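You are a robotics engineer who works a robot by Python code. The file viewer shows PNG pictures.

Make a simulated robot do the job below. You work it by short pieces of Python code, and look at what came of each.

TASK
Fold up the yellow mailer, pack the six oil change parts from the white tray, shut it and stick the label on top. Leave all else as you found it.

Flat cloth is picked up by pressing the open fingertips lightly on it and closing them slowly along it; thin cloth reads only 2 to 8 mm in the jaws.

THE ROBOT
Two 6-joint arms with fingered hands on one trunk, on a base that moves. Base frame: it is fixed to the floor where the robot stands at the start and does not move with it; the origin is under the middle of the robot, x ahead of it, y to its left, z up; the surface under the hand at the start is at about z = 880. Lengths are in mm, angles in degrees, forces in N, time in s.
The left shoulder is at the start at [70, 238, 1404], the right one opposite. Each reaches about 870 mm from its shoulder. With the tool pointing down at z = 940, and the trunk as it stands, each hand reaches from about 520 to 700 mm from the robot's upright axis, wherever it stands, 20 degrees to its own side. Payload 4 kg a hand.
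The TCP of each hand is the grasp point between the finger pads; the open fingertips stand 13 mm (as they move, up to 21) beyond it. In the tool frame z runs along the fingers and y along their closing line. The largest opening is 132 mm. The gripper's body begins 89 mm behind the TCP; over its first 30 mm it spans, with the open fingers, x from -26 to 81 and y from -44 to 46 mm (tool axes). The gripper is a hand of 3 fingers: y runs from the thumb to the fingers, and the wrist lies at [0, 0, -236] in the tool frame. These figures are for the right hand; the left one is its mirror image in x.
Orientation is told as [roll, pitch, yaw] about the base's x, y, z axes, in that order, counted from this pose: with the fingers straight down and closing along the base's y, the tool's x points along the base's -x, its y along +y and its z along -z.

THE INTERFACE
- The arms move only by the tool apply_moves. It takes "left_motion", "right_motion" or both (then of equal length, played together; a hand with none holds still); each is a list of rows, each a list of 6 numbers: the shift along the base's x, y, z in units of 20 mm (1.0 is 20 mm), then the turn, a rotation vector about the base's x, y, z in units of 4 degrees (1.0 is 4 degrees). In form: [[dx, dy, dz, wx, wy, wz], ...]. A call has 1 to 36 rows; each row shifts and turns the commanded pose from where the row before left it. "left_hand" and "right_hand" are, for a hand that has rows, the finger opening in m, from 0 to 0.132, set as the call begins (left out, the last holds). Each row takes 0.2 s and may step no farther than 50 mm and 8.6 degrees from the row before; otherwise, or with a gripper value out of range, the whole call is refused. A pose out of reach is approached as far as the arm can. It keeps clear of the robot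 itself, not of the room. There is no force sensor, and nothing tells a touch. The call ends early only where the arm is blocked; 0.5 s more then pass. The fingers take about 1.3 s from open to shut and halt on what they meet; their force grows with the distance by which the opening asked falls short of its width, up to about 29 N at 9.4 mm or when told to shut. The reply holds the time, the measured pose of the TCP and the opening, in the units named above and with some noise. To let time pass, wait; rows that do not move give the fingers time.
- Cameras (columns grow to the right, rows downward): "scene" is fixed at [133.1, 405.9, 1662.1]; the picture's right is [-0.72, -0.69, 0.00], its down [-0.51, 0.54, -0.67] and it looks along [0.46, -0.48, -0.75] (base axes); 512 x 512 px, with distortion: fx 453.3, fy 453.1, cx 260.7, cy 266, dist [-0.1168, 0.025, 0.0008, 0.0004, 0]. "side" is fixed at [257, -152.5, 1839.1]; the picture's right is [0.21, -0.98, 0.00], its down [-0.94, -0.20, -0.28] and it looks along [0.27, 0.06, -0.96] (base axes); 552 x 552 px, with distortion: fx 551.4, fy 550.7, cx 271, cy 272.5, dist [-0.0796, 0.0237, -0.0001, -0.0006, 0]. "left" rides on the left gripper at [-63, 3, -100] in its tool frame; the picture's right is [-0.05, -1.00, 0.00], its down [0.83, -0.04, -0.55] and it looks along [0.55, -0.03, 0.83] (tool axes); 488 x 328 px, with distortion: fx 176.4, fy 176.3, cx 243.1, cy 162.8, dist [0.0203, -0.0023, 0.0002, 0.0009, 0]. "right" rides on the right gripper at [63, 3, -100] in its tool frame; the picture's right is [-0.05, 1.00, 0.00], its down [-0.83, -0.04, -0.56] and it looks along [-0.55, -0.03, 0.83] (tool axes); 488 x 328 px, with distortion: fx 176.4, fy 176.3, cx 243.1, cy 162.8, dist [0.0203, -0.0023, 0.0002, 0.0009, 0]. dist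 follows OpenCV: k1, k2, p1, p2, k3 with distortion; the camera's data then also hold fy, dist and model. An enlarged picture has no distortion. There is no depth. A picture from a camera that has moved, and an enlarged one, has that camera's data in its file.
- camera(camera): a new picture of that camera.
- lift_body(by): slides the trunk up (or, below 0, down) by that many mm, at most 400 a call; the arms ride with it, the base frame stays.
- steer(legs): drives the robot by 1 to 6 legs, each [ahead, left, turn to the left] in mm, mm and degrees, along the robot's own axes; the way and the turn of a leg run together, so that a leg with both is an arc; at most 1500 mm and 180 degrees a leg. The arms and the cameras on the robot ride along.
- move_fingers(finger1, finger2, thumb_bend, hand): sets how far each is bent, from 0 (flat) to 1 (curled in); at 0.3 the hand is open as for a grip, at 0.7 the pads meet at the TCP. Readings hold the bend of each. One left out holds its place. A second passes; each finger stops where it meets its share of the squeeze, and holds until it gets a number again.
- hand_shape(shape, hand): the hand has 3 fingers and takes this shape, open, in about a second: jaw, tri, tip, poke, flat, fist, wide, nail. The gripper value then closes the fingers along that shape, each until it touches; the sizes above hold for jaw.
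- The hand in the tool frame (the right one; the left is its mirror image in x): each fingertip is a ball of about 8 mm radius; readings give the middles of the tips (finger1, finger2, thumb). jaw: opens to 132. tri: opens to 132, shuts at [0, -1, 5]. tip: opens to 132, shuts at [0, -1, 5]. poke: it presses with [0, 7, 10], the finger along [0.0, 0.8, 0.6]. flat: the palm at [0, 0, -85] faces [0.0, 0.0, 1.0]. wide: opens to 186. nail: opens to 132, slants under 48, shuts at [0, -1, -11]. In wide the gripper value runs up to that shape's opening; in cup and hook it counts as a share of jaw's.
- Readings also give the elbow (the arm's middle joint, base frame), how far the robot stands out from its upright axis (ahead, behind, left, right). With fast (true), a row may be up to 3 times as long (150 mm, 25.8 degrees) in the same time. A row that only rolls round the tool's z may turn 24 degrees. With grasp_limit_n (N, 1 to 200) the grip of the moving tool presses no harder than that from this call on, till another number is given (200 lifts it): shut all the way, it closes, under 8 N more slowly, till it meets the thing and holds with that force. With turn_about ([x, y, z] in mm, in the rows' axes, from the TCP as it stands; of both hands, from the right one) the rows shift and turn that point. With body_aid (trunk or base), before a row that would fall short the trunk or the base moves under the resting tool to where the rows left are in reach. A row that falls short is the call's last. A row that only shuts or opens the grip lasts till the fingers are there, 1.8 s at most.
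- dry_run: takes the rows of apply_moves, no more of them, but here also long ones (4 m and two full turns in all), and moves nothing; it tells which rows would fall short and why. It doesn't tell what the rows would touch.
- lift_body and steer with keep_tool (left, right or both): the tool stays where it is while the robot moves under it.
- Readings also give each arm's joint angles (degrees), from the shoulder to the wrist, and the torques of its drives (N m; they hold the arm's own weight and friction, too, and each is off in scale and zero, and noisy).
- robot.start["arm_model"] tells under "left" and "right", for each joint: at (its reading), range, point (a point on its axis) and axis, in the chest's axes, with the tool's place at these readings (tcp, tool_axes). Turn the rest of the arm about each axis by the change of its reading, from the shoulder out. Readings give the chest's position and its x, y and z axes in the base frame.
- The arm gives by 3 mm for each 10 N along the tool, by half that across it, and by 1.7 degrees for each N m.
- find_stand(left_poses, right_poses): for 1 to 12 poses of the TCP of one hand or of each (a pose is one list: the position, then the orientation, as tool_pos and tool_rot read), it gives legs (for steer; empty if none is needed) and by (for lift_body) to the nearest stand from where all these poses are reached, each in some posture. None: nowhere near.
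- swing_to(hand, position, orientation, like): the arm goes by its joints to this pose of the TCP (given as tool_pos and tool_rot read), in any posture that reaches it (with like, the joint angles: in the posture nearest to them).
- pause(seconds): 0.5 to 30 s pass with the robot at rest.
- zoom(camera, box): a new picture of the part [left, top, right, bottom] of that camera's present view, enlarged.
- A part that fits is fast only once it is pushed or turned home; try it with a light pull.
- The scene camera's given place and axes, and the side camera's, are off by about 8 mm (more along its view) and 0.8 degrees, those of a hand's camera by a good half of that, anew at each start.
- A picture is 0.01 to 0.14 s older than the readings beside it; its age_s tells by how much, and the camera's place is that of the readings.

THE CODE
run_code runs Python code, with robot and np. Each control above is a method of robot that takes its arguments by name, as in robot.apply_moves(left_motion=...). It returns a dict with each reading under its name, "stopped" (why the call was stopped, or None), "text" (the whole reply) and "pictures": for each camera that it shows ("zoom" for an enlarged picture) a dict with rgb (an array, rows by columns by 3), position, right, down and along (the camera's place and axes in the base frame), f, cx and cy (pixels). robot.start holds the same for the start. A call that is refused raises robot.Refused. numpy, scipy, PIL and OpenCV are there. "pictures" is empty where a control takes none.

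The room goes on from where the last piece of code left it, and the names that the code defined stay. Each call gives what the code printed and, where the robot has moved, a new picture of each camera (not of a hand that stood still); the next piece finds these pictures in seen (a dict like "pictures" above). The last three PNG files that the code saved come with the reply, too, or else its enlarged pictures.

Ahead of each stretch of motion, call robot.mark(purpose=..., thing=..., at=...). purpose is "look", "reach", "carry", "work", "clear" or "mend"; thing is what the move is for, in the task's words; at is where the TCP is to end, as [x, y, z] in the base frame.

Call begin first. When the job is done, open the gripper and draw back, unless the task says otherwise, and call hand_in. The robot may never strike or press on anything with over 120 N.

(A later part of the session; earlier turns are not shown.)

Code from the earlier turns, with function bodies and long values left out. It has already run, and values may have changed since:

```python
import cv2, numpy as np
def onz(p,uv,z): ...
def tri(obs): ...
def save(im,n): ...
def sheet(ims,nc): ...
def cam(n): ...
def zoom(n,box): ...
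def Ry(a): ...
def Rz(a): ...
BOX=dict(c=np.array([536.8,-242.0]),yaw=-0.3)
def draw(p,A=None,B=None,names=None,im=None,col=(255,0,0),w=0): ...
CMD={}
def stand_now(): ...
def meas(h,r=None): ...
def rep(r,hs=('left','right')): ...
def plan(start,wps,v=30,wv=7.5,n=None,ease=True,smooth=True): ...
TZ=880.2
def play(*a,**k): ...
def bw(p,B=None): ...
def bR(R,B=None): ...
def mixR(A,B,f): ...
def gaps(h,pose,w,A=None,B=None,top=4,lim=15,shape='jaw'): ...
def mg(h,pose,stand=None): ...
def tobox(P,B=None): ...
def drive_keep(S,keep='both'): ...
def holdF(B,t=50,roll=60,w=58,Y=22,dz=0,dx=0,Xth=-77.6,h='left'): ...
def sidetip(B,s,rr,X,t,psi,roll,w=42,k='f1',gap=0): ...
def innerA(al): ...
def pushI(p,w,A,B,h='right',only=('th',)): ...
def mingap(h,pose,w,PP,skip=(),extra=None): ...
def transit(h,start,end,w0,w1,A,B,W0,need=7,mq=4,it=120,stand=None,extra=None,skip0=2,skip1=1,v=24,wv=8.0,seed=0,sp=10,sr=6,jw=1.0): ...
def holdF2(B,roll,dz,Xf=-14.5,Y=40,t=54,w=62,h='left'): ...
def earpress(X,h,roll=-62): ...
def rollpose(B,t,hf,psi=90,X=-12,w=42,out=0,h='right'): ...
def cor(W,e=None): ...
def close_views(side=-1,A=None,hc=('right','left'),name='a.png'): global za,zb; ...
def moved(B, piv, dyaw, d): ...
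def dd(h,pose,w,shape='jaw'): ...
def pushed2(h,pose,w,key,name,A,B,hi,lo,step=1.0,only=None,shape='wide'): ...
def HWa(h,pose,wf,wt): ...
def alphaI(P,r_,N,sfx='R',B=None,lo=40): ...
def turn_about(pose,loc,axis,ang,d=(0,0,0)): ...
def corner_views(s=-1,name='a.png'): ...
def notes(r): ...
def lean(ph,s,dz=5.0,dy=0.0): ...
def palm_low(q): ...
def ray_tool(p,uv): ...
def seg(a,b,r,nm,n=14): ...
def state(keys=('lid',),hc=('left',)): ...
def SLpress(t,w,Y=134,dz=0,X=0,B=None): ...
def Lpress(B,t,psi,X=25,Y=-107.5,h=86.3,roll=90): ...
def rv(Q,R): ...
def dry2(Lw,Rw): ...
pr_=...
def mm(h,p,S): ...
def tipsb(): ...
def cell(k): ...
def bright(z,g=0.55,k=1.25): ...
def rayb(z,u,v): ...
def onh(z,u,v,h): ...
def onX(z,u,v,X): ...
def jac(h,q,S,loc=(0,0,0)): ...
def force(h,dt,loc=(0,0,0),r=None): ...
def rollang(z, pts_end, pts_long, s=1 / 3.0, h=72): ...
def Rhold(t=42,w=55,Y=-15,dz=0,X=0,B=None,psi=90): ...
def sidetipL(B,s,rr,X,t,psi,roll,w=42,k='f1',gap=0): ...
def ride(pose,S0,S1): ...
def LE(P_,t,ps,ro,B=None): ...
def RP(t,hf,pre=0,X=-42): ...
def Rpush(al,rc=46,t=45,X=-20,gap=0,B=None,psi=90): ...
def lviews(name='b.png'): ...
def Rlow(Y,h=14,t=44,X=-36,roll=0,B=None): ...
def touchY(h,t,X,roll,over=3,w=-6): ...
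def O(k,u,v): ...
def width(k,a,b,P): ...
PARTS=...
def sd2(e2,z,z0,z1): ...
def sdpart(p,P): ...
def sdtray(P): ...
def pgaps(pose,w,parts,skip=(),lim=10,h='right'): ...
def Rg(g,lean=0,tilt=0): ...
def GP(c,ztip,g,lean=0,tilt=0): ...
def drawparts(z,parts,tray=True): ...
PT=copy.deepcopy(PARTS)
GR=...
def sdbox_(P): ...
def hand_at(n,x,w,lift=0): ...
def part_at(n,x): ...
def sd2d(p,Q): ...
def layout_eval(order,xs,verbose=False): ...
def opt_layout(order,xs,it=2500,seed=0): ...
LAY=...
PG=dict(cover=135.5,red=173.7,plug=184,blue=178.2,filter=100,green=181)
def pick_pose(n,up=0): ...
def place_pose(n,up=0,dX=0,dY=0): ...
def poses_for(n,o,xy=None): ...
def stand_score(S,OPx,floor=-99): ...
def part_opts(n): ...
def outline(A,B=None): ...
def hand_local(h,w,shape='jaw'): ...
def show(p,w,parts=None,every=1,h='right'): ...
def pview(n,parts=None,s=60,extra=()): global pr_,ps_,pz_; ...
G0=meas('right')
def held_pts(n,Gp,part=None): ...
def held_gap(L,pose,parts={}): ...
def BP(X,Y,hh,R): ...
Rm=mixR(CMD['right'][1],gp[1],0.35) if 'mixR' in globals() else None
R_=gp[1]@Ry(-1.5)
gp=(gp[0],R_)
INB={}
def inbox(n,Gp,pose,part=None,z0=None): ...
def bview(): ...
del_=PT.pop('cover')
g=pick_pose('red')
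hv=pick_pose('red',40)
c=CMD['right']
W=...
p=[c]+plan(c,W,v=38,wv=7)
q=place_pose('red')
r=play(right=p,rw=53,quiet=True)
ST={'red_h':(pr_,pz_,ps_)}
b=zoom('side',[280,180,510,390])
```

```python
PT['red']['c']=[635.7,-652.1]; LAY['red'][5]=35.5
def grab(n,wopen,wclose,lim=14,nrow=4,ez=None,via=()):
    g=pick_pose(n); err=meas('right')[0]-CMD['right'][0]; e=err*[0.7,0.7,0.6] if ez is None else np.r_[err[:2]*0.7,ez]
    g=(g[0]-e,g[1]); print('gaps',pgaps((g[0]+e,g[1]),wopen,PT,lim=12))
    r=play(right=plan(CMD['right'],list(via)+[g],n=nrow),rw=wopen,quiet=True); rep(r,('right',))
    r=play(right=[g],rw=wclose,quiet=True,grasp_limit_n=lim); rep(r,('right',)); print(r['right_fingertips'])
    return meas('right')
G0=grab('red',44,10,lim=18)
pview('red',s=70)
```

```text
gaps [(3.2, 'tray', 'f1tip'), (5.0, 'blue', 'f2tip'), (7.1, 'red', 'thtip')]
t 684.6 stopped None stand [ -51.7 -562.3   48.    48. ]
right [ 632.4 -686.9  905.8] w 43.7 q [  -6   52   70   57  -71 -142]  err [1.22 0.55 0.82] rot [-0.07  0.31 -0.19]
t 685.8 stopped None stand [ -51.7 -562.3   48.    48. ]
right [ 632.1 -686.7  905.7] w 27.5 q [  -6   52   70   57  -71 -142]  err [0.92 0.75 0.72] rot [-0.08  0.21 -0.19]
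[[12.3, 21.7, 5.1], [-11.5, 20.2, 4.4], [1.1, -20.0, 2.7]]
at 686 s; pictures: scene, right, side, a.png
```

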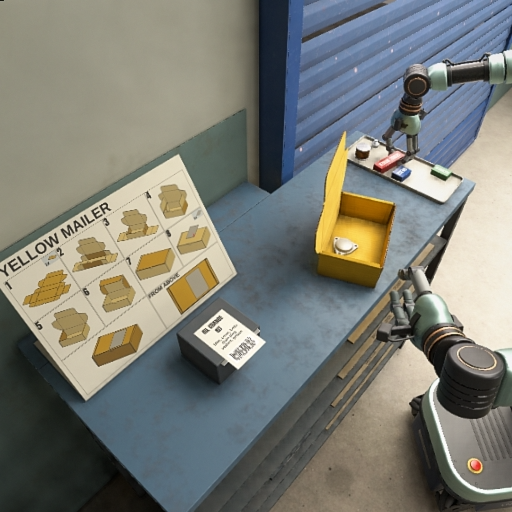

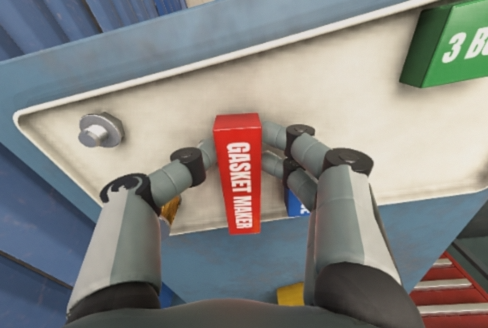

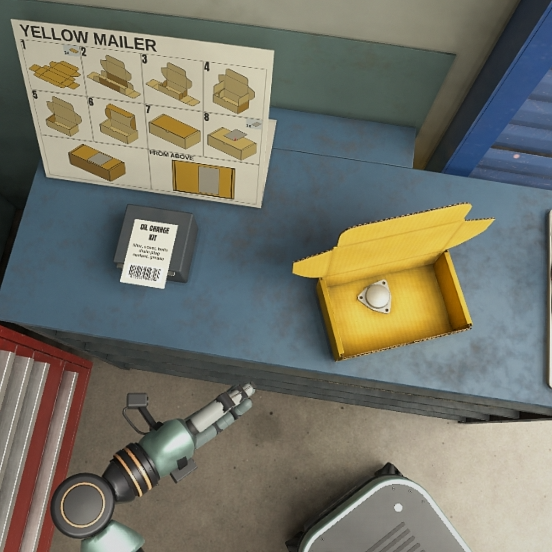

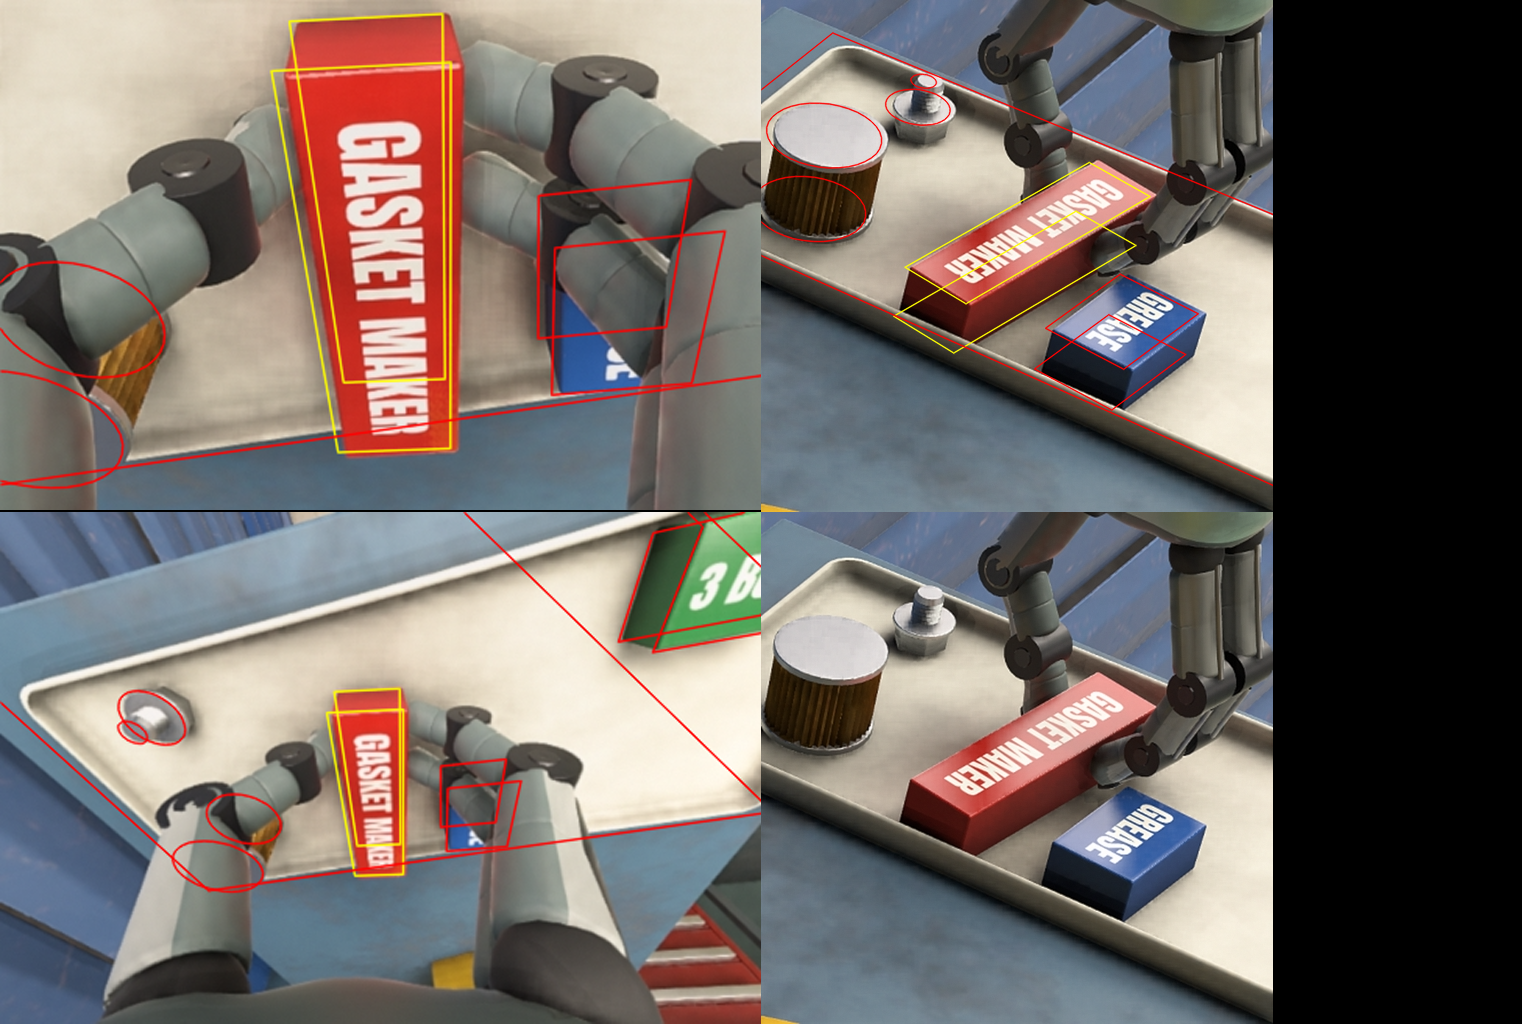

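```python
PT['red'].update(c=[633.9,-652.0],yaw=-6.5)
def target(n,Gp,X,Y,yawb,zb):
    """hand pose that puts the held part's centre at box X,Y with yaw yawb (box frame), bottom at zb"""
    p=PT[n]; Q=Rz(yawb+BOX['yaw']-p['yaw']); c=np.r_[bw([X,Y,0])[:2],zb]
    return (c+Q@(Gp[0]-np.r_[p['c'],p['z0']]),Q@Gp[1])
ZF=883.6
L=held_pts('red',G0); gp=target('red',G0,5.5,-36,-90,ZF); b=tobox(gp[0]); print(np.round(b,1),mg('right',gp)); c=CMD['right']
W=[(c[0]+[0,0,24],c[1]),BP(-45,-300,92,mixR(c[1],gp[1],0.25)),BP(-45,-160,120,mixR(c[1],gp[1],0.75)),BP(b[0]-5,b[1]-12,112,gp[1]),BP(b[0]-1,b[1],66,gp[1]),(gp[0]+[0,0,13],gp[1])]
p=plan(c,W,v=34,wv=7)+[(gp[0]+[0,0,4],gp[1]),gp]
def showc(p,w,L,n):
    rest={**{k:v for k,v in PT.items() if k!=n},**{k+'_in':v for k,v in INB.items()}}
    for i,x in enumerate(p): print(i,np.round(tobox(x[0])).astype(int),mg('right',x),gaps('right',x,w,top=1,lim=25),pgaps(x,w,rest,lim=12)[:1],held_gap(L,x,rest))
showc(p,28,L,'red')
```

```text
[-29.2 -38.1  24.1] (24, [18, 5, 75, 4, -90, -68])
0 [ -49 -391   41] (31, [-7, 55, 73, 59, -72, -141]) [] [] (19.1, 'blue')
1 [ -48 -384   62] (38, [-10, 58, 78, 61, -73, -134]) [] [] (24.1, 'blue')
2 [ -47 -356   76] (39, [-9, 57, 83, 60, -76, -124]) [] [] (31.7, 'blue')
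3 [ -46 -320   86] (34, [-7, 54, 88, 55, -80, -116]) [] [] (42.4, 'blue')
4 [ -45 -289   95] (30, [-4, 51, 91, 51, -85, -108]) [] [] (51.1, 'blue')
5 [ -45 -260  104] (25, [-2, 47, 94, 47, -90, -99]) [] [] (62.6, 'blue')
6 [ -46 -230  111] (20, [1, 42, 97, 42, -94, -92]) [] [] (48.0, 'DR')
7 [ -46 -200  117] (16, [4, 36, 98, 37, -99, -85]) [] [] (34.4, 'DR')
8 [ -45 -170  120] (12, [7, 30, 99, 31, -103, -79]) [] [] (27.1, 'DR')
9 [ -44 -138  120] (9, [10, 24, 98, 24, -105, -76]) [] [] (23.0, 'DR')
10 [ -41 -102  118] (8, [13, 16, 96, 17, -107, -73]) [] [] (20.0, 'DR')
11 [-38 -70 116] (7, [16, 11, 93, 10, -107, -70]) [] [] (16.7, 'lid')
12 [-34 -50 112] (8, [17, 7, 91, 7, -106, -67]) [] [] (13.6, 'lid')
13 [-31 -40  85] (13, [18, 5, 86, 5, -101, -68]) [(23.6, 'F', 'f1tip', 75, 17)] [] (9.0, 'B')
14 [-30 -38  52] (19, [18, 5, 80, 4, -96, -68]) [(16.5, 'IR', 'th', -1, -30)] [] (7.1, 'B')
15 [-29 -38  37] (22, [18, 5, 77, 4, -93, -68]) [(12.5, 'IR', 'th', -9, -30)] [] (6.1, 'B')
16 [-29 -38  28] (23, [18, 5, 75, 4, -91, -68]) [(10.7, 'IR', 'th', 0, -30)] [] (5.9, 'B')
17 [-29 -38  24] (24, [18, 5, 75, 4, -90, -68]) [(7.8, 'base', 'f1tip', -41, -15)] [] (5.8, 'B')
at 686 s; pictures: none, as the robot has not moved
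```

```python
robot.mark(purpose='carry',thing='gasket maker (red box)',at=[float(v) for v in gp[0]])
r=play(right=p,quiet=True); rep(r,('right',)); print(r['right_fingertips'])
inbox('red',G0,meas('right'),z0=ZF); bview()
```

```text
t 690.3 stopped None stand [ -51.7 -562.3   48.    49.2]
right [ 499.  -360.6  905.6] w 27.4 q [ 17   4  76   4 -91 -68]  err [-0.18 -1.29  1.3 ] rot [0.01 0.22 0.14]
[[12.3, 21.7, 5.1], [-11.5, 20.2, 4.4], [1.1, -20.0, 2.7]]
bottom z 884.8
at 690 s; pictures: scene, right, side, a.png
```

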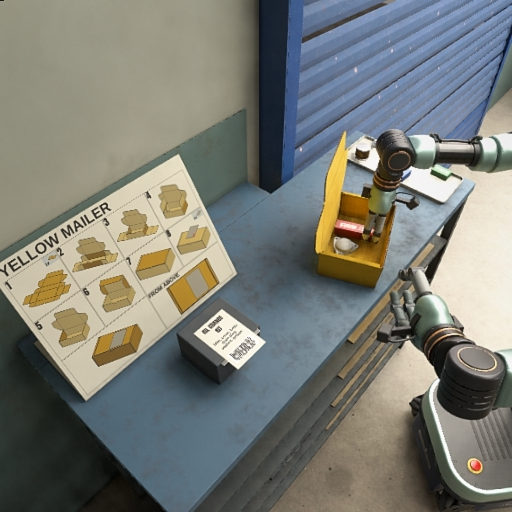

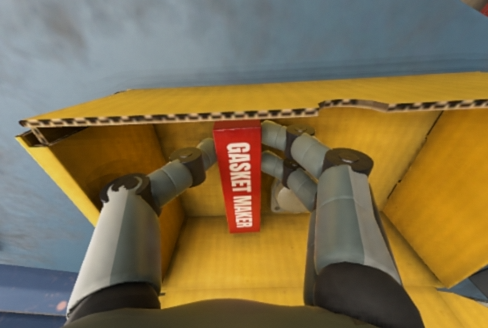

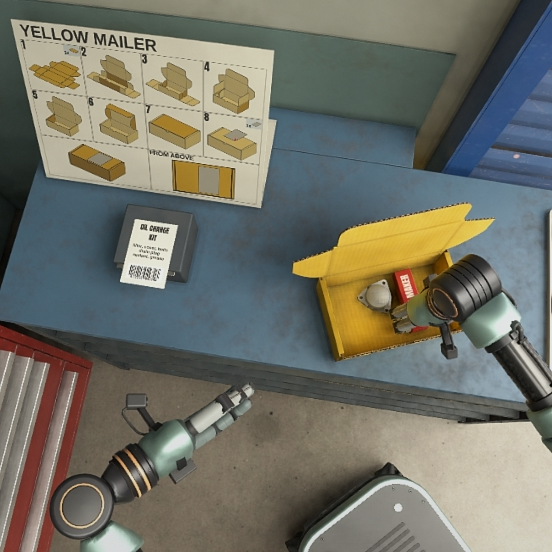

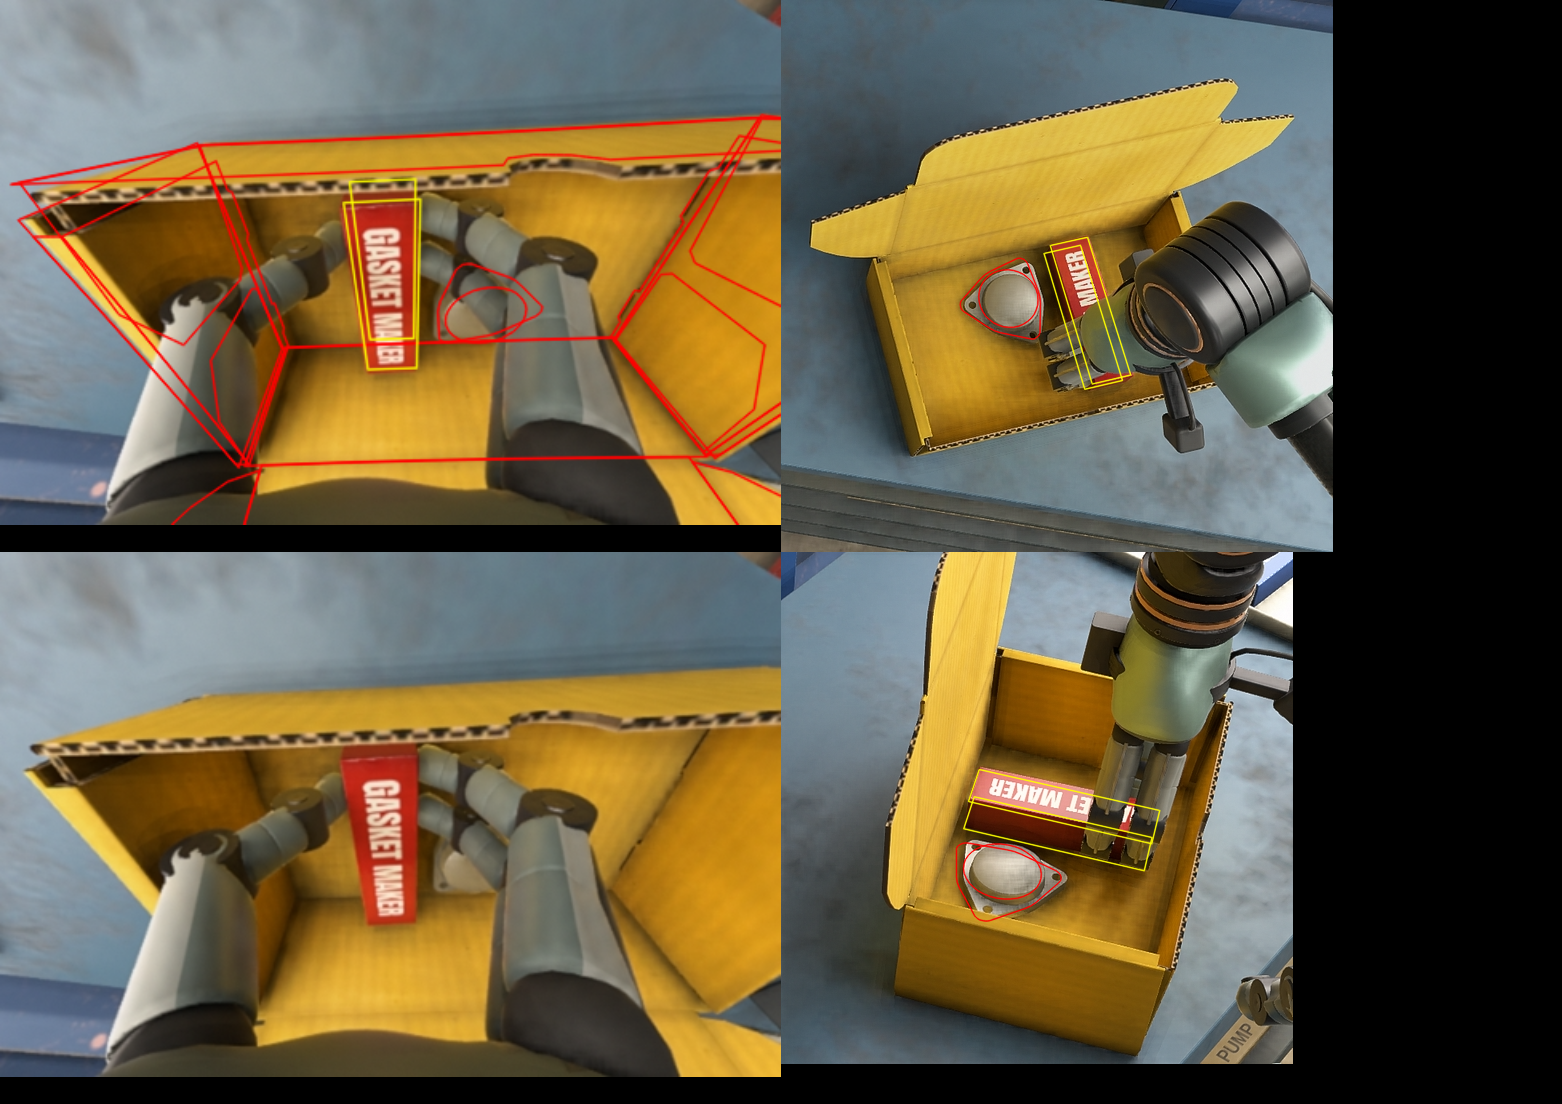

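```python
Sx=stand_now(); PTr=PT.pop('red')
PT['plug']['c']=[722.6,-711.2]
for g0,g1 in ((184,182),(170,182),(150,182),(120,180),(4,2),(25,2),(60,2)):
    for l,t in ((0,0),(-3,0),(3,0),(0,3),(0,-3)):
        LAY['plug']=[-2.5,-77,g1,l,t,0]; PG['plug']=g0
        a=pick_pose('plug'); b=place_pose('plug')
        print(g0,g1,l,t,mg('right',a),mg('right',pick_pose('plug',40))[0],mg('right',b),mg('right',place_pose('plug',95))[0],pgaps(a,40,PT,skip=('plug',),lim=4)[1:2],gaps('right',b,32,top=3)[2:],pgaps(b,32,INB))
```

```text
184 182 0 0 (-5, [36, 44, 16, 38, -66, 177]) 0 (8, [22, 10, 66, 9, -88, -163]) 10 [] [(2.9, 'RR', 'f1', 22, -45)] [(5.1, 'red', 'f2')]
184 182 -3 0 (0, [38, 45, 11, 41, -65, 173]) -3 (8, [21, 12, 67, 14, -87, -164]) 11 [] [(0.7, 'base', 'f1tip', -26, -89)] [(5.4, 'red', 'f2tip')]
184 182 3 0 (-6, [34, 43, 20, 35, -68, -179]) 1 (9, [23, 9, 65, 5, -89, -163]) 9 [] [(5.3, 'IR', 'f1', 9, -47)] [(4.0, 'red', 'f2')]
184 182 0 3 (-3, [24, 45, 32, 43, -68, -176]) 3 (9, [19, 10, 70, 8, -87, -162]) 11 [] [(2.6, 'IR', 'f1', 12, -50)] [(4.6, 'red', 'f2')]
184 182 0 -3 (-5, [40, 45, 11, 36, -68, 175]) -5 (8, [25, 10, 62, 10, -90, -164]) 8 [] [(2.8, 'IR', 'f1', 7, -44)] [(5.4, 'red', 'f2tip')]
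170 182 0 0 (0, [36, 44, 16, 38, -66, -169]) 9 (8, [22, 10, 66, 9, -88, -163]) 10 [] [(2.9, 'RR', 'f1', 22, -45)] [(5.1, 'red', 'f2')]
170 182 -3 0 (0, [33, 45, 18, 43, -66, -170]) 10 (8, [21, 12, 67, 14, -87, -164]) 11 [] [(0.7, 'base', 'f1tip', -26, -89)] [(5.4, 'red', 'f2tip')]
170 182 3 0 (0, [40, 43, 11, 32, -65, -168]) 9 (9, [23, 9, 65, 5, -89, -163]) 9 [] [(5.3, 'IR', 'f1', 9, -47)] [(4.0, 'red', 'f2')]
170 182 0 3 (5, [24, 45, 32, 42, -68, -161]) 15 (9, [19, 10, 70, 8, -87, -162]) 11 [] [(2.6, 'IR', 'f1', 12, -50)] [(4.6, 'red', 'f2')]
170 182 0 -3 (-5, [40, 45, 11, 37, -68, -172]) 4 (8, [25, 10, 62, 10, -90, -164]) 8 [] [(2.8, 'IR', 'f1', 7, -44)] [(5.4, 'red', 'f2tip')]
150 182 0 0 (0, [36, 44, 16, 38, -66, -149]) 9 (8, [22, 10, 66, 9, -88, -163]) 10 [] [(2.9, 'RR', 'f1', 22, -45)] [(5.1, 'red', 'f2')]
150 182 -3 0 (2, [28, 45, 25, 45, -67, -147]) 12 (8, [21, 12, 67, 14, -87, -164]) 11 [] [(0.7, 'base', 'f1tip', -26, -89)] [(5.4, 'red', 'f2tip')]
150 182 3 0 (-2, [40, 43, 11, 32, -66, -149]) 7 (9, [23, 9, 65, 5, -89, -163]) 9 [] [(5.3, 'IR', 'f1', 9, -47)] [(4.0, 'red', 'f2')]
150 182 0 3 (5, [25, 45, 31, 40, -68, -141]) 14 (9, [19, 10, 70, 8, -87, -162]) 11 [] [(2.6, 'IR', 'f1', 12, -50)] [(4.6, 'red', 'f2')]
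150 182 0 -3 (-4, [39, 45, 11, 39, -68, -153]) 4 (8, [25, 10, 62, 10, -90, -164]) 8 [] [(2.8, 'IR', 'f1', 7, -44)] [(5.4, 'red', 'f2tip')]
120 180 0 0 (0, [36, 44, 16, 38, -66, -119]) 9 (10, [22, 10, 66, 9, -88, -161]) 10 [(0.2, 'filter', 'f2')] [(4.3, 'IR', 'f1', 9, -48)] [(3.7, 'red', 'f2')]
120 180 -3 0 (4, [24, 46, 30, 45, -67, -113]) 14 (10, [21, 12, 67, 14, -87, -162]) 11 [(1.1, 'filter', 'f2')] [(1.5, 'RR', 'f1', 21, -46)] [(4.6, 'red', 'f2tip')]
120 180 3 0 (-4, [40, 44, 11, 34, -68, -120]) 5 (11, [23, 9, 65, 5, -89, -161]) 9 [(-0.9, 'filter', 'f2')] [(6.8, 'IR', 'f1', 9, -48)] [(2.6, 'red', 'f2')]
120 180 0 3 (3, [29, 44, 27, 37, -69, -112]) 12 (11, [19, 10, 70, 8, -87, -160]) 11 [(-1.0, 'filter', 'f2')] [(4.3, 'IR', 'f1', 12, -50)] [(3.1, 'red', 'f2')]
120 180 0 -3 (-2, [39, 45, 11, 40, -67, -123]) 6 (10, [25, 10, 62, 10, -90, -162]) 8 [(1.1, 'filter', 'f2')] [(4.3, 'IR', 'f1', 7, -45)] [(4.5, 'red', 'f2')]
4 2 0 0 (0, [36, 44, 16, 38, -66, -3]) 9 (26, [22, 10, 66, 9, -88, 17]) 10 [] [(5.8, 'IR', 'f2', 1, 41)] [(2.5, 'red', 'f1')]
4 2 -3 0 (0, [34, 43, 20, 35, -68, 1]) 10 (26, [23, 9, 65, 5, -89, 17]) 9 [] [(8.4, 'IR', 'f2', 40, 38)] [(1.4, 'red', 'f1')]
4 2 3 0 (0, [38, 45, 11, 41, -65, -7]) 8 (27, [21, 12, 67, 14, -87, 16]) 11 [] [(3.0, 'RR', 'f2', 22, 41)] [(3.6, 'red', 'f1')]
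4 2 0 3 (-5, [40, 45, 11, 36, -68, -5]) 4 (25, [25, 10, 62, 10, -90, 16]) 8 [] [(5.9, 'IR', 'f2', 4, 44)] [(1.9, 'red', 'f1')]
4 2 0 -3 (5, [24, 45, 32, 43, -68, 4]) 15 (28, [19, 10, 70, 8, -87, 18]) 11 [] [(5.7, 'IR', 'f2', 0, 38)] [(3.5, 'red', 'f1')]
25 2 0 0 (0, [36, 44, 16, 38, -66, -24]) 9 (26, [22, 10, 66, 9, -88, 17]) 10 [] [(5.8, 'IR', 'f2', 1, 41)] [(2.5, 'red', 'f1')]
25 2 -3 0 (2, [29, 44, 26, 37, -69, -17]) 12 (26, [23, 9, 65, 5, -89, 17]) 9 [] [(8.4, 'IR', 'f2', 40, 38)] [(1.4, 'red', 'f1')]
25 2 3 0 (-2, [39, 45, 11, 41, -66, -28]) 6 (27, [21, 12, 67, 14, -87, 16]) 11 [] [(3.0, 'RR', 'f2', 22, 41)] [(3.6, 'red', 'f1')]
25 2 0 3 (-4, [40, 44, 11, 35, -68, -25]) 4 (25, [25, 10, 62, 10, -90, 16]) 8 [] [(5.9, 'IR', 'f2', 4, 44)] [(1.9, 'red', 'f1')]
25 2 0 -3 (4, [24, 46, 31, 45, -68, -18]) 14 (28, [19, 10, 70, 8, -87, 18]) 11 [] [(5.7, 'IR', 'f2', 0, 38)] [(3.5, 'red', 'f1')]
60 2 0 0 (0, [36, 44, 16, 38, -66, -59]) 9 (26, [22, 10, 66, 9, -88, 17]) 10 [(1.7, 'filter', 'f1')] [(5.8, 'IR', 'f2', 1, 41)] [(2.5, 'red', 'f1')]
60 2 -3 0 (5, [25, 45, 31, 40, -68, -51]) 14 (26, [23, 9, 65, 5, -89, 17]) 9 [(0.5, 'filter', 'f1')] [(8.4, 'IR', 'f2', 40, 38)] [(1.4, 'red', 'f1')]
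60 2 3 0 (-4, [39, 45, 11, 39, -68, -63]) 4 (27, [21, 12, 67, 14, -87, 16]) 11 [(2.7, 'filter', 'f1')] [(3.0, 'RR', 'f2', 22, 41)] [(3.6, 'red', 'f1')]
60 2 0 3 (-2, [40, 43, 11, 32, -66, -59]) 7 (25, [25, 10, 62, 10, -90, 16]) 8 [(0.7, 'filter', 'f1')] [(5.9, 'IR', 'f2', 4, 44)] [(1.9, 'red', 'f1')]
60 2 0 -3 (2, [28, 45, 25, 45, -67, -57]) 12 (28, [19, 10, 70, 8, -87, 18]) 11 [(2.5, 'filter', 'f1')] [(5.7, 'IR', 'f2', 0, 38)] [(3.5, 'red', 'f1')]
at 690 s; pictures: none, as the robot has not moved
```

```python
LAY['plug']=[-2,-77,0,-1.5,-3.5,0]; PG['plug']=20; GR['plug']['ht']=10.5
g=pick_pose('plug'); hv=pick_pose('plug',40); c=CMD['right']; b=tobox(c[0])
print(mg('right',g),pgaps(g,38,PT,lim=12),gaps('right',place_pose('plug'),32),pgaps(place_pose('plug'),32,INB))
W=[BP(b[0],b[1],62,c[1]),BP(-28,-62,104,mixR(c[1],hv[1],0.12)),BP(-25,-160,110,mixR(c[1],hv[1],0.38)),BP(-5,-320,98,mixR(c[1],hv[1],0.72)),hv]
p=[c]+plan(c,W,v=38,wv=7.6)
allp=lambda:{**PT,**{k+'_in':v for k,v in INB.items()}}
show(p,39,allp())
```

```text
(7, [22, 46, 35, 44, -68, -10]) [(-1.1, 'tray', 'thtip'), (6.1, 'plug', 'thtip')] [(0.3, 'base', 'thtip', -26, -77), (2.8, 'bench', 'thtip'), (5.6, 'IR', 'f2', 6, 40), (5.9, 'RR', 'f2', 25, 38)] [(4.4, 'red', 'f1tip')]
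0 [ 499 -359  904] (24, [18, 5, 74, 4, -90, -68]) [(7.4, 'IR', 'th', 2, -30)] [(3.5, 'red_in', 'f2tip'), (12.8, 'cover_in', 'f2tip')]
1 [ 499 -359  922] (21, [18, 5, 78, 4, -93, -68]) [(10.9, 'IR', 'th', 0, -30)] [(7.6, 'red_in', 'f1tip')]
2 [ 500 -361  952] (16, [18, 5, 83, 5, -99, -66]) [(15.2, 'IR', 'th', -13, -31)] []
3 [ 507 -374  979] (11, [17, 8, 88, 7, -103, -59]) [(23.6, 'IR', 'thtip', -22, -32)] []
4 [ 515 -390  986] (10, [16, 11, 90, 10, -104, -52]) [(20.1, 'IR', 'thtip', -29, -34)] []
5 [ 526 -412  988] (10, [15, 15, 92, 14, -104, -45]) [(23.6, 'RR', 'thtip', -7, -37)] []
6 [ 538 -437  990] (11, [13, 20, 93, 19, -103, -38]) [(24.5, 'IR', 'f2tip', -34, -2)] []
7 [ 552 -462  990] (13, [11, 25, 94, 24, -102, -31]) [(26.3, 'RR', 'f1tip', -8, -19)] []
8 [ 566 -488  990] (15, [9, 30, 93, 29, -99, -25]) [] []
9 [ 582 -515  988] (18, [7, 35, 92, 34, -96, -18]) [] []
10 [ 600 -544  986] (22, [5, 41, 90, 39, -93, -13]) [] []
11 [ 618 -572  983] (26, [4, 45, 87, 43, -89, -9]) [] []
12 [ 637 -599  979] (29, [3, 48, 83, 46, -85, -5]) [] []
13 [ 655 -625  974] (32, [3, 51, 78, 49, -82, -3]) [] []
14 [ 674 -650  967] (35, [4, 52, 72, 50, -80, -1]) [] []
15 [ 693 -675  957] (34, [7, 52, 64, 51, -77, -1]) [] []
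16 [ 712 -699  946] (22, [11, 51, 54, 50, -75, -2]) [] [(24.0, 'filter', 'f1tip')]
17 [ 722 -711  940] (16, [15, 50, 48, 48, -74, -3]) [] []
at 690 s; pictures: none, as the robot has not moved
```

```python
robot.mark(purpose='reach',thing='drain plug',at=[float(v) for v in g[0]])
r=play(right=p,rw=39,quiet=True); rep(r,('right',)); print(r['right_fingertips'])
pview('plug',s=42); ST['plug_h']=(pr_,pz_,ps_)
b=zoom('side',[280,180,510,390]); save(drawparts(dict(b,rgb=draw(b)),INB,False),'b.png')
```

```text
t 696.0 stopped None stand [ -51.7 -562.3   48.    49.1]
right [ 723.3 -710.1  939.8] w 39.8 q [ 15  50  49  49 -74  -3]  err [ 1.02  1.08 -0.49] rot [ 0.03  0.22 -0.11]
[[11.9, 27.0, 4.6], [-11.6, 27.5, 5.5], [0.2, -28.2, 4.1]]
at 696 s; pictures: scene, right, side, a.png, b.png
```

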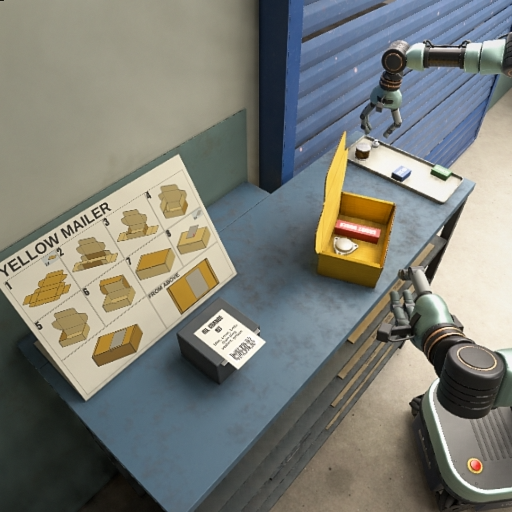

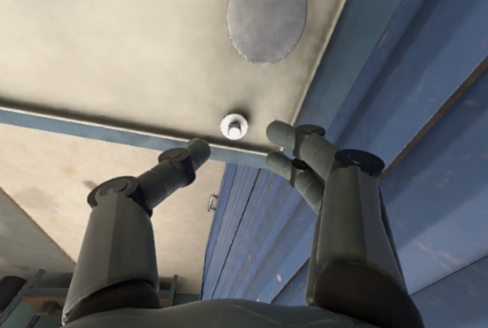

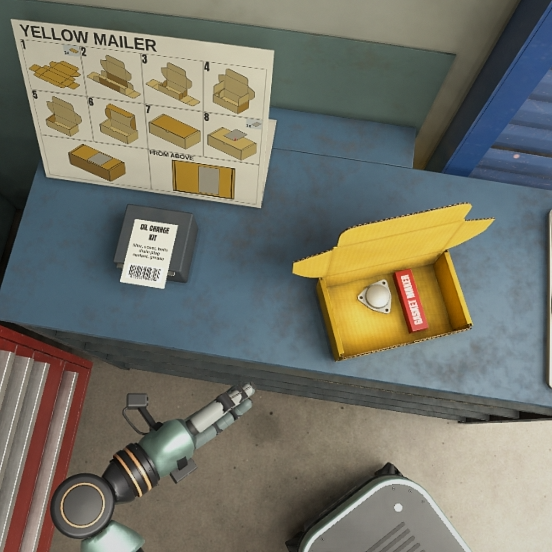

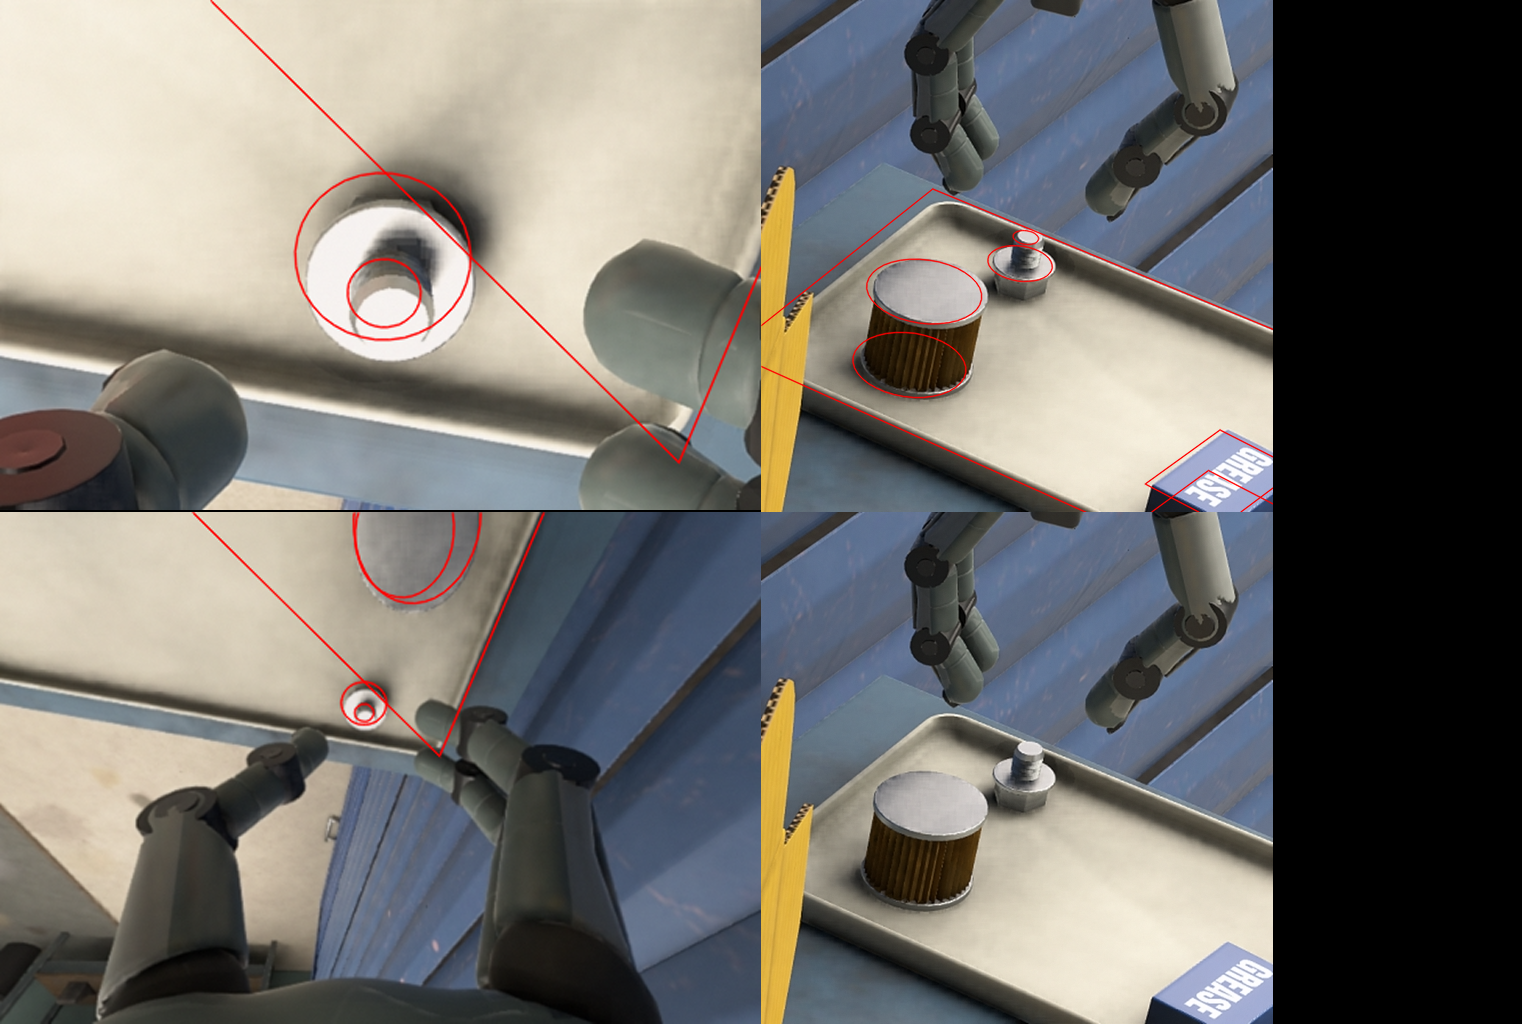

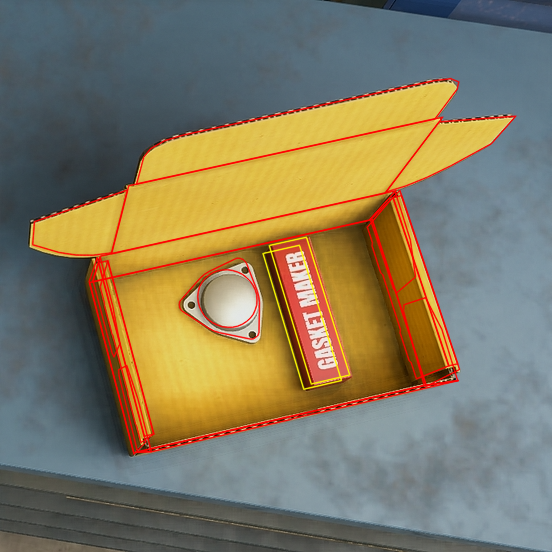

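```python
for z in (893,895,897): print(z,np.round(onz(pz_,[(391/1.56,281/1.56),(306/1.56,281/1.56),(476/1.56,281/1.56)],z),1).tolist())
print(tri([(pz_,(391/1.56,281/1.56)),(ST['red_h'][0],(202/1.56,177/1.56))]))
print(tri([(pz_,(391/1.56,281/1.56)),(ps_,(1024-761,778-512))]))
print('rim top inner/outer',np.round(onz(pz_,[(100/1.56,362/1.56),(520/1.56,430/1.56),(650/1.56,432/1.56)],893),1))
print('floor edge',np.round(onz(pz_,[(100/1.56,325/1.56),(520/1.56,395/1.56)],885),1))
```

```text
893 [[724.9, -714.7, 893.0], [712.7, -718.2, 893.0], [737.2, -711.2, 893.0]]
895 [[724.6, -713.9, 895.0], [712.6, -717.4, 895.0], [736.7, -710.5, 895.0]]
897 [[724.4, -713.1, 897.0], [712.5, -716.5, 897.0], [736.3, -709.7, 897.0]]
(array([ 723.43, -712.36,  896.4 ]), array([1.33, 1.33]))
(array([ 724.4 , -716.53,  890.03]), array([1.05, 1.05]))
rim top inner/outer [[ 685.4 -739.8  893. ]
 [ 752.4 -734.1  893. ]
 [ 773.5 -728.6  893. ]]
floor edge [[ 683.6 -737.8  885. ]
 [ 752.5 -731.8  885. ]]
at 696 s; pictures: none, as the robot has not moved
```

```python
PT['plug']['c']=[724.3,-713.6]; GR['plug']['ht']=10
G0=grab('plug',36,4,lim=12,ez=0.5)
pview('plug',s=48)
```

```text
gaps [(-1.5, 'tray', 'thtip'), (5.0, 'plug', 'thtip')]
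t 697.2 stopped None stand [ -51.7 -562.3   48.    49.1]
right [ 724.1 -714.2  900.3] w 35.4 q [ 21  46  35  44 -68 -10]  err [0.83 0.14 1.01] rot [ 0.09  0.35 -0.11]
t 698.5 stopped None stand [ -51.7 -562.3   48.    49.1]
right [ 724.2 -714.   900. ] w 18.2 q [ 21  46  35  44 -68 -10]  err [0.93 0.34 0.71] rot [ 0.09  0.35 -0.11]
[[11.6, 18.8, 6.1], [-12.1, 13.0, 5.1], [-0.1, -19.6, 4.1]]
at 699 s; pictures: scene, right, side, a.png
```

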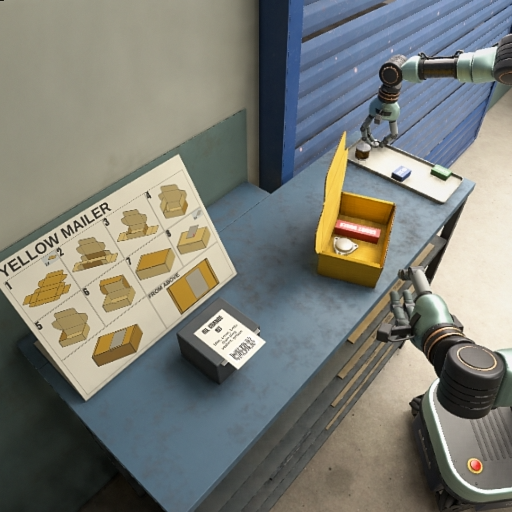

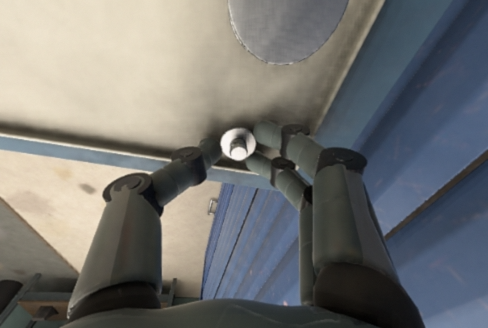

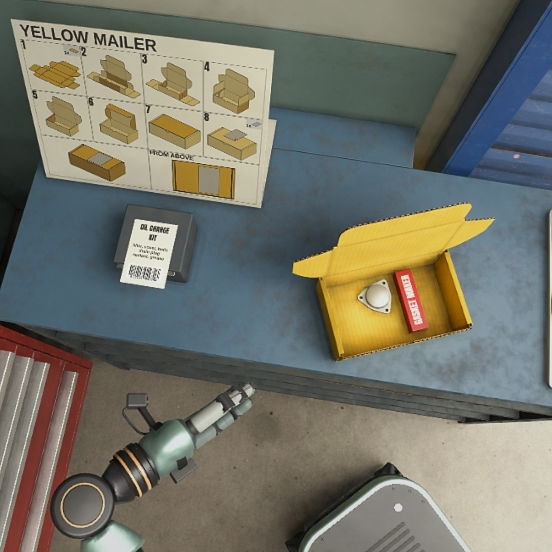

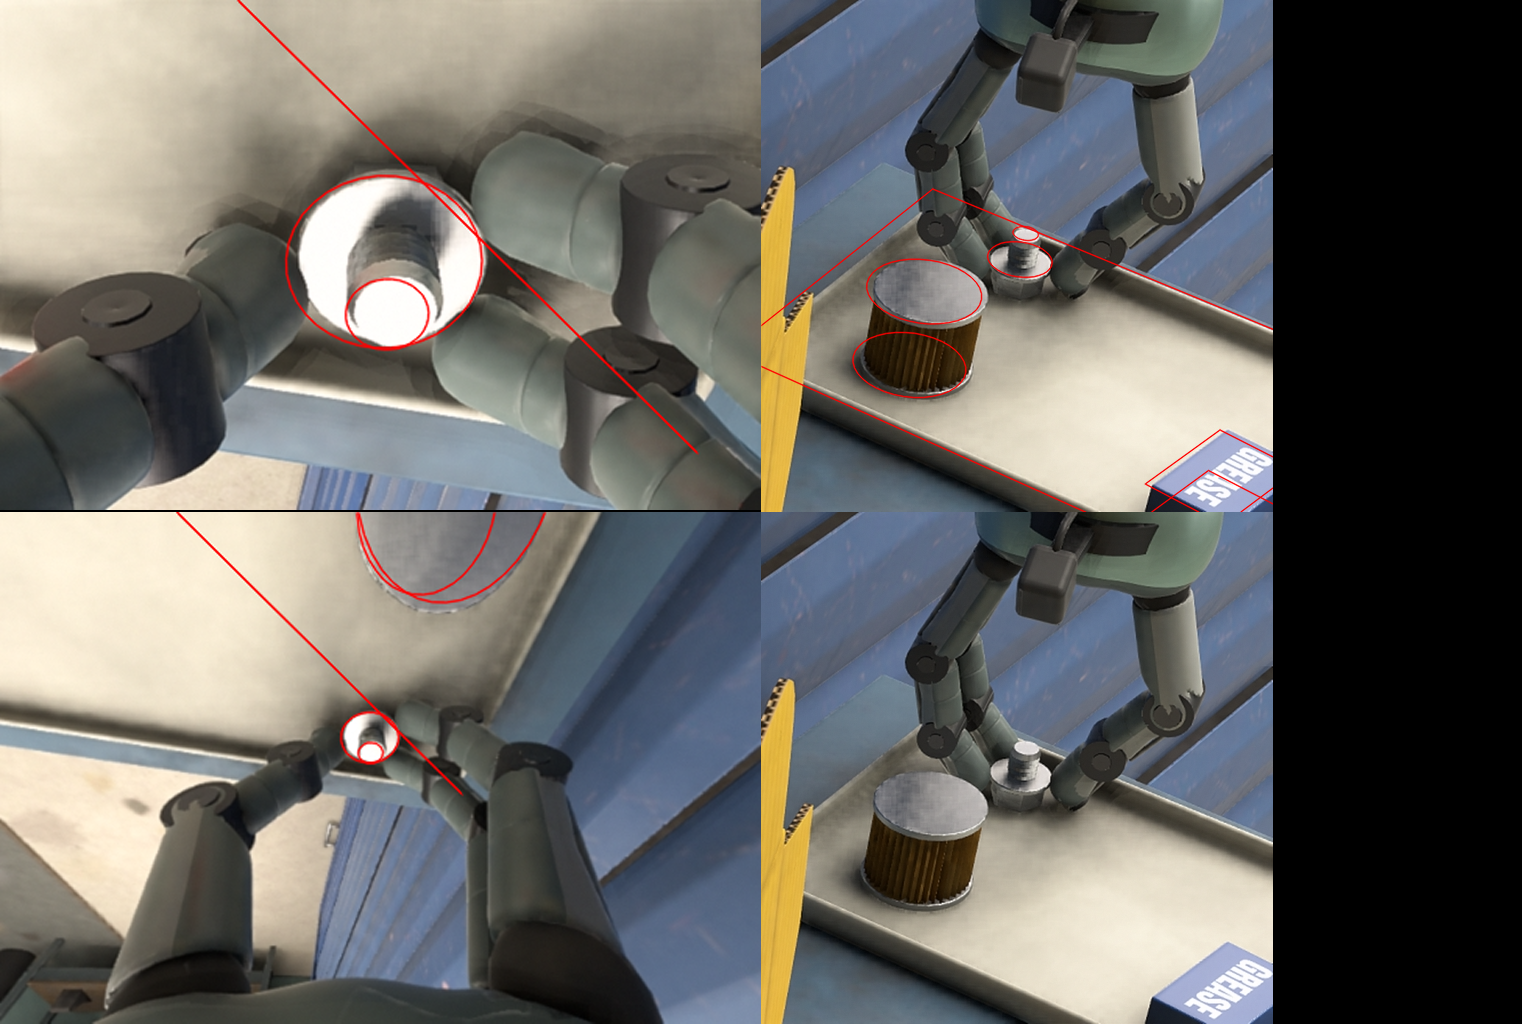

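```python
PT['plug']['c']=[724.6,-712.7]; PT['plug']['yaw']=20
INB['red']['c']=list(np.array(INB['red']['c'])+bR(np.eye(3))[:2,:2]@[0,-0.5])
L=held_pts('plug',G0); gp=target('plug',G0,-3.5,-75,0,883.0); b=tobox(gp[0]); print(np.round(b,1),mg('right',gp)); c=CMD['right']
W=[(c[0]+[-3,2,32],c[1]),BP(5,-370,88,mixR(c[1],gp[1],0.3)),BP(-18,-190,110,mixR(c[1],gp[1],0.8)),BP(-12,b[1]-8,104,gp[1]),BP(b[0]-1,b[1]+3,62,gp[1]),(gp[0]+[0,0,13],gp[1])]
p=plan(c,W,v=36,wv=7)+[(gp[0]+[0,0,4],gp[1]),gp]
showc(p,19,L,'plug')
```

```text
[ -4.3 -76.1  17.8] (27, [19, 9, 70, 6, -87, 20])
0 [  23 -454   36] (11, [18, 48, 41, 46, -70, -7]) [(21.7, 'bench', 'thtip')] [] (42.5, 'filter')
1 [  20 -447   59] (19, [13, 51, 51, 49, -74, -2]) [] [] (38.0, 'filter')
2 [  14 -421   74] (30, [8, 52, 61, 51, -76, 5]) [] [] (28.7, 'filter')
3 [   8 -387   84] (35, [5, 52, 70, 50, -79, 11]) [] [] (32.8, 'filter')
4 [   3 -357   91] (33, [4, 51, 76, 49, -82, 16]) [] [] (43.6, 'filter')
5 [  -2 -328   96] (30, [3, 49, 81, 47, -85, 19]) [] [] (61.4, 'filter')
6 [  -7 -298  101] (27, [4, 46, 85, 44, -88, 22]) [] [] (68.2, 'blue')
7 [ -12 -267  105] (23, [5, 43, 88, 40, -91, 24]) [] [] (78.2, 'blue')
8 [ -15 -237  108] (20, [7, 38, 91, 36, -95, 25]) [] [] (95.3, 'blue')
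9 [ -17 -206  110] (17, [9, 33, 92, 31, -98, 25]) [] [] (81.6, 'RR')
10 [ -18 -175  110] (14, [11, 28, 92, 25, -101, 24]) [] [] (52.7, 'RR')
11 [ -18 -139  109] (12, [13, 21, 92, 19, -102, 24]) [] [] (25.0, 'RR')
12 [ -16 -106  107] (11, [16, 15, 90, 13, -103, 23]) [(20.2, 'IR', 'thtip', -30, -33)] [] (19.7, 'IR')
13 [-12 -84 104] (12, [18, 12, 87, 9, -103, 22]) [(21.1, 'IR', 'f2tip', -29, 6)] [] (19.4, 'IR')
14 [ -7 -75  78] (16, [19, 10, 82, 7, -98, 21]) [(10.3, 'IR', 'f2tip', -3, 11)] [] (19.0, 'IR')
15 [ -5 -74  46] (22, [19, 9, 76, 6, -92, 21]) [(9.5, 'IR', 'f2', 10, 29)] [(10.3, 'red_in', 'f1tip')] (9.4, 'red_in')
16 [ -4 -76  31] (25, [19, 9, 73, 6, -89, 20]) [(6.9, 'IR', 'f2', -5, 34)] [(3.4, 'red_in', 'f1tip')] (10.0, 'red_in')
17 [ -4 -76  22] (27, [19, 9, 71, 6, -88, 20]) [(4.8, 'base', 'thtip', -22, -76)] [(3.2, 'red_in', 'f1tip')] (10.0, 'red_in')
18 [ -4 -76  18] (27, [19, 9, 70, 6, -87, 20]) [(0.8, 'base', 'thtip', -22, -76)] [(3.0, 'red_in', 'f1')] (10.0, 'red_in')
at 699 s; pictures: none, as the robot has not moved
```

```python
gp=(gp[0]+[0,0,0.7],gp[1]); p[-1]=gp
robot.mark(purpose='carry',thing='drain plug',at=[float(v) for v in gp[0]])
r=play(right=p,quiet=True); rep(r,('right',)); print(r['right_fingertips'])
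inbox('plug',G0,meas('right'),z0=ZF); bview()
```

```text
t 702.8 stopped None stand [ -51.7 -562.3   48.    48.7]
right [ 537.3 -382.6  902.4] w 11.0 q [ 19   9  72   6 -88  20]  err [-0.47  0.55  3.7 ] rot [ 0.75 -0.42 -0.15]
[[12.3, 14.2, 5.4], [-11.9, 7.2, 3.3], [-0.5, -14.2, 3.5]]
bottom z 887.4
at 703 s; pictures: scene, right, side, a.png
```

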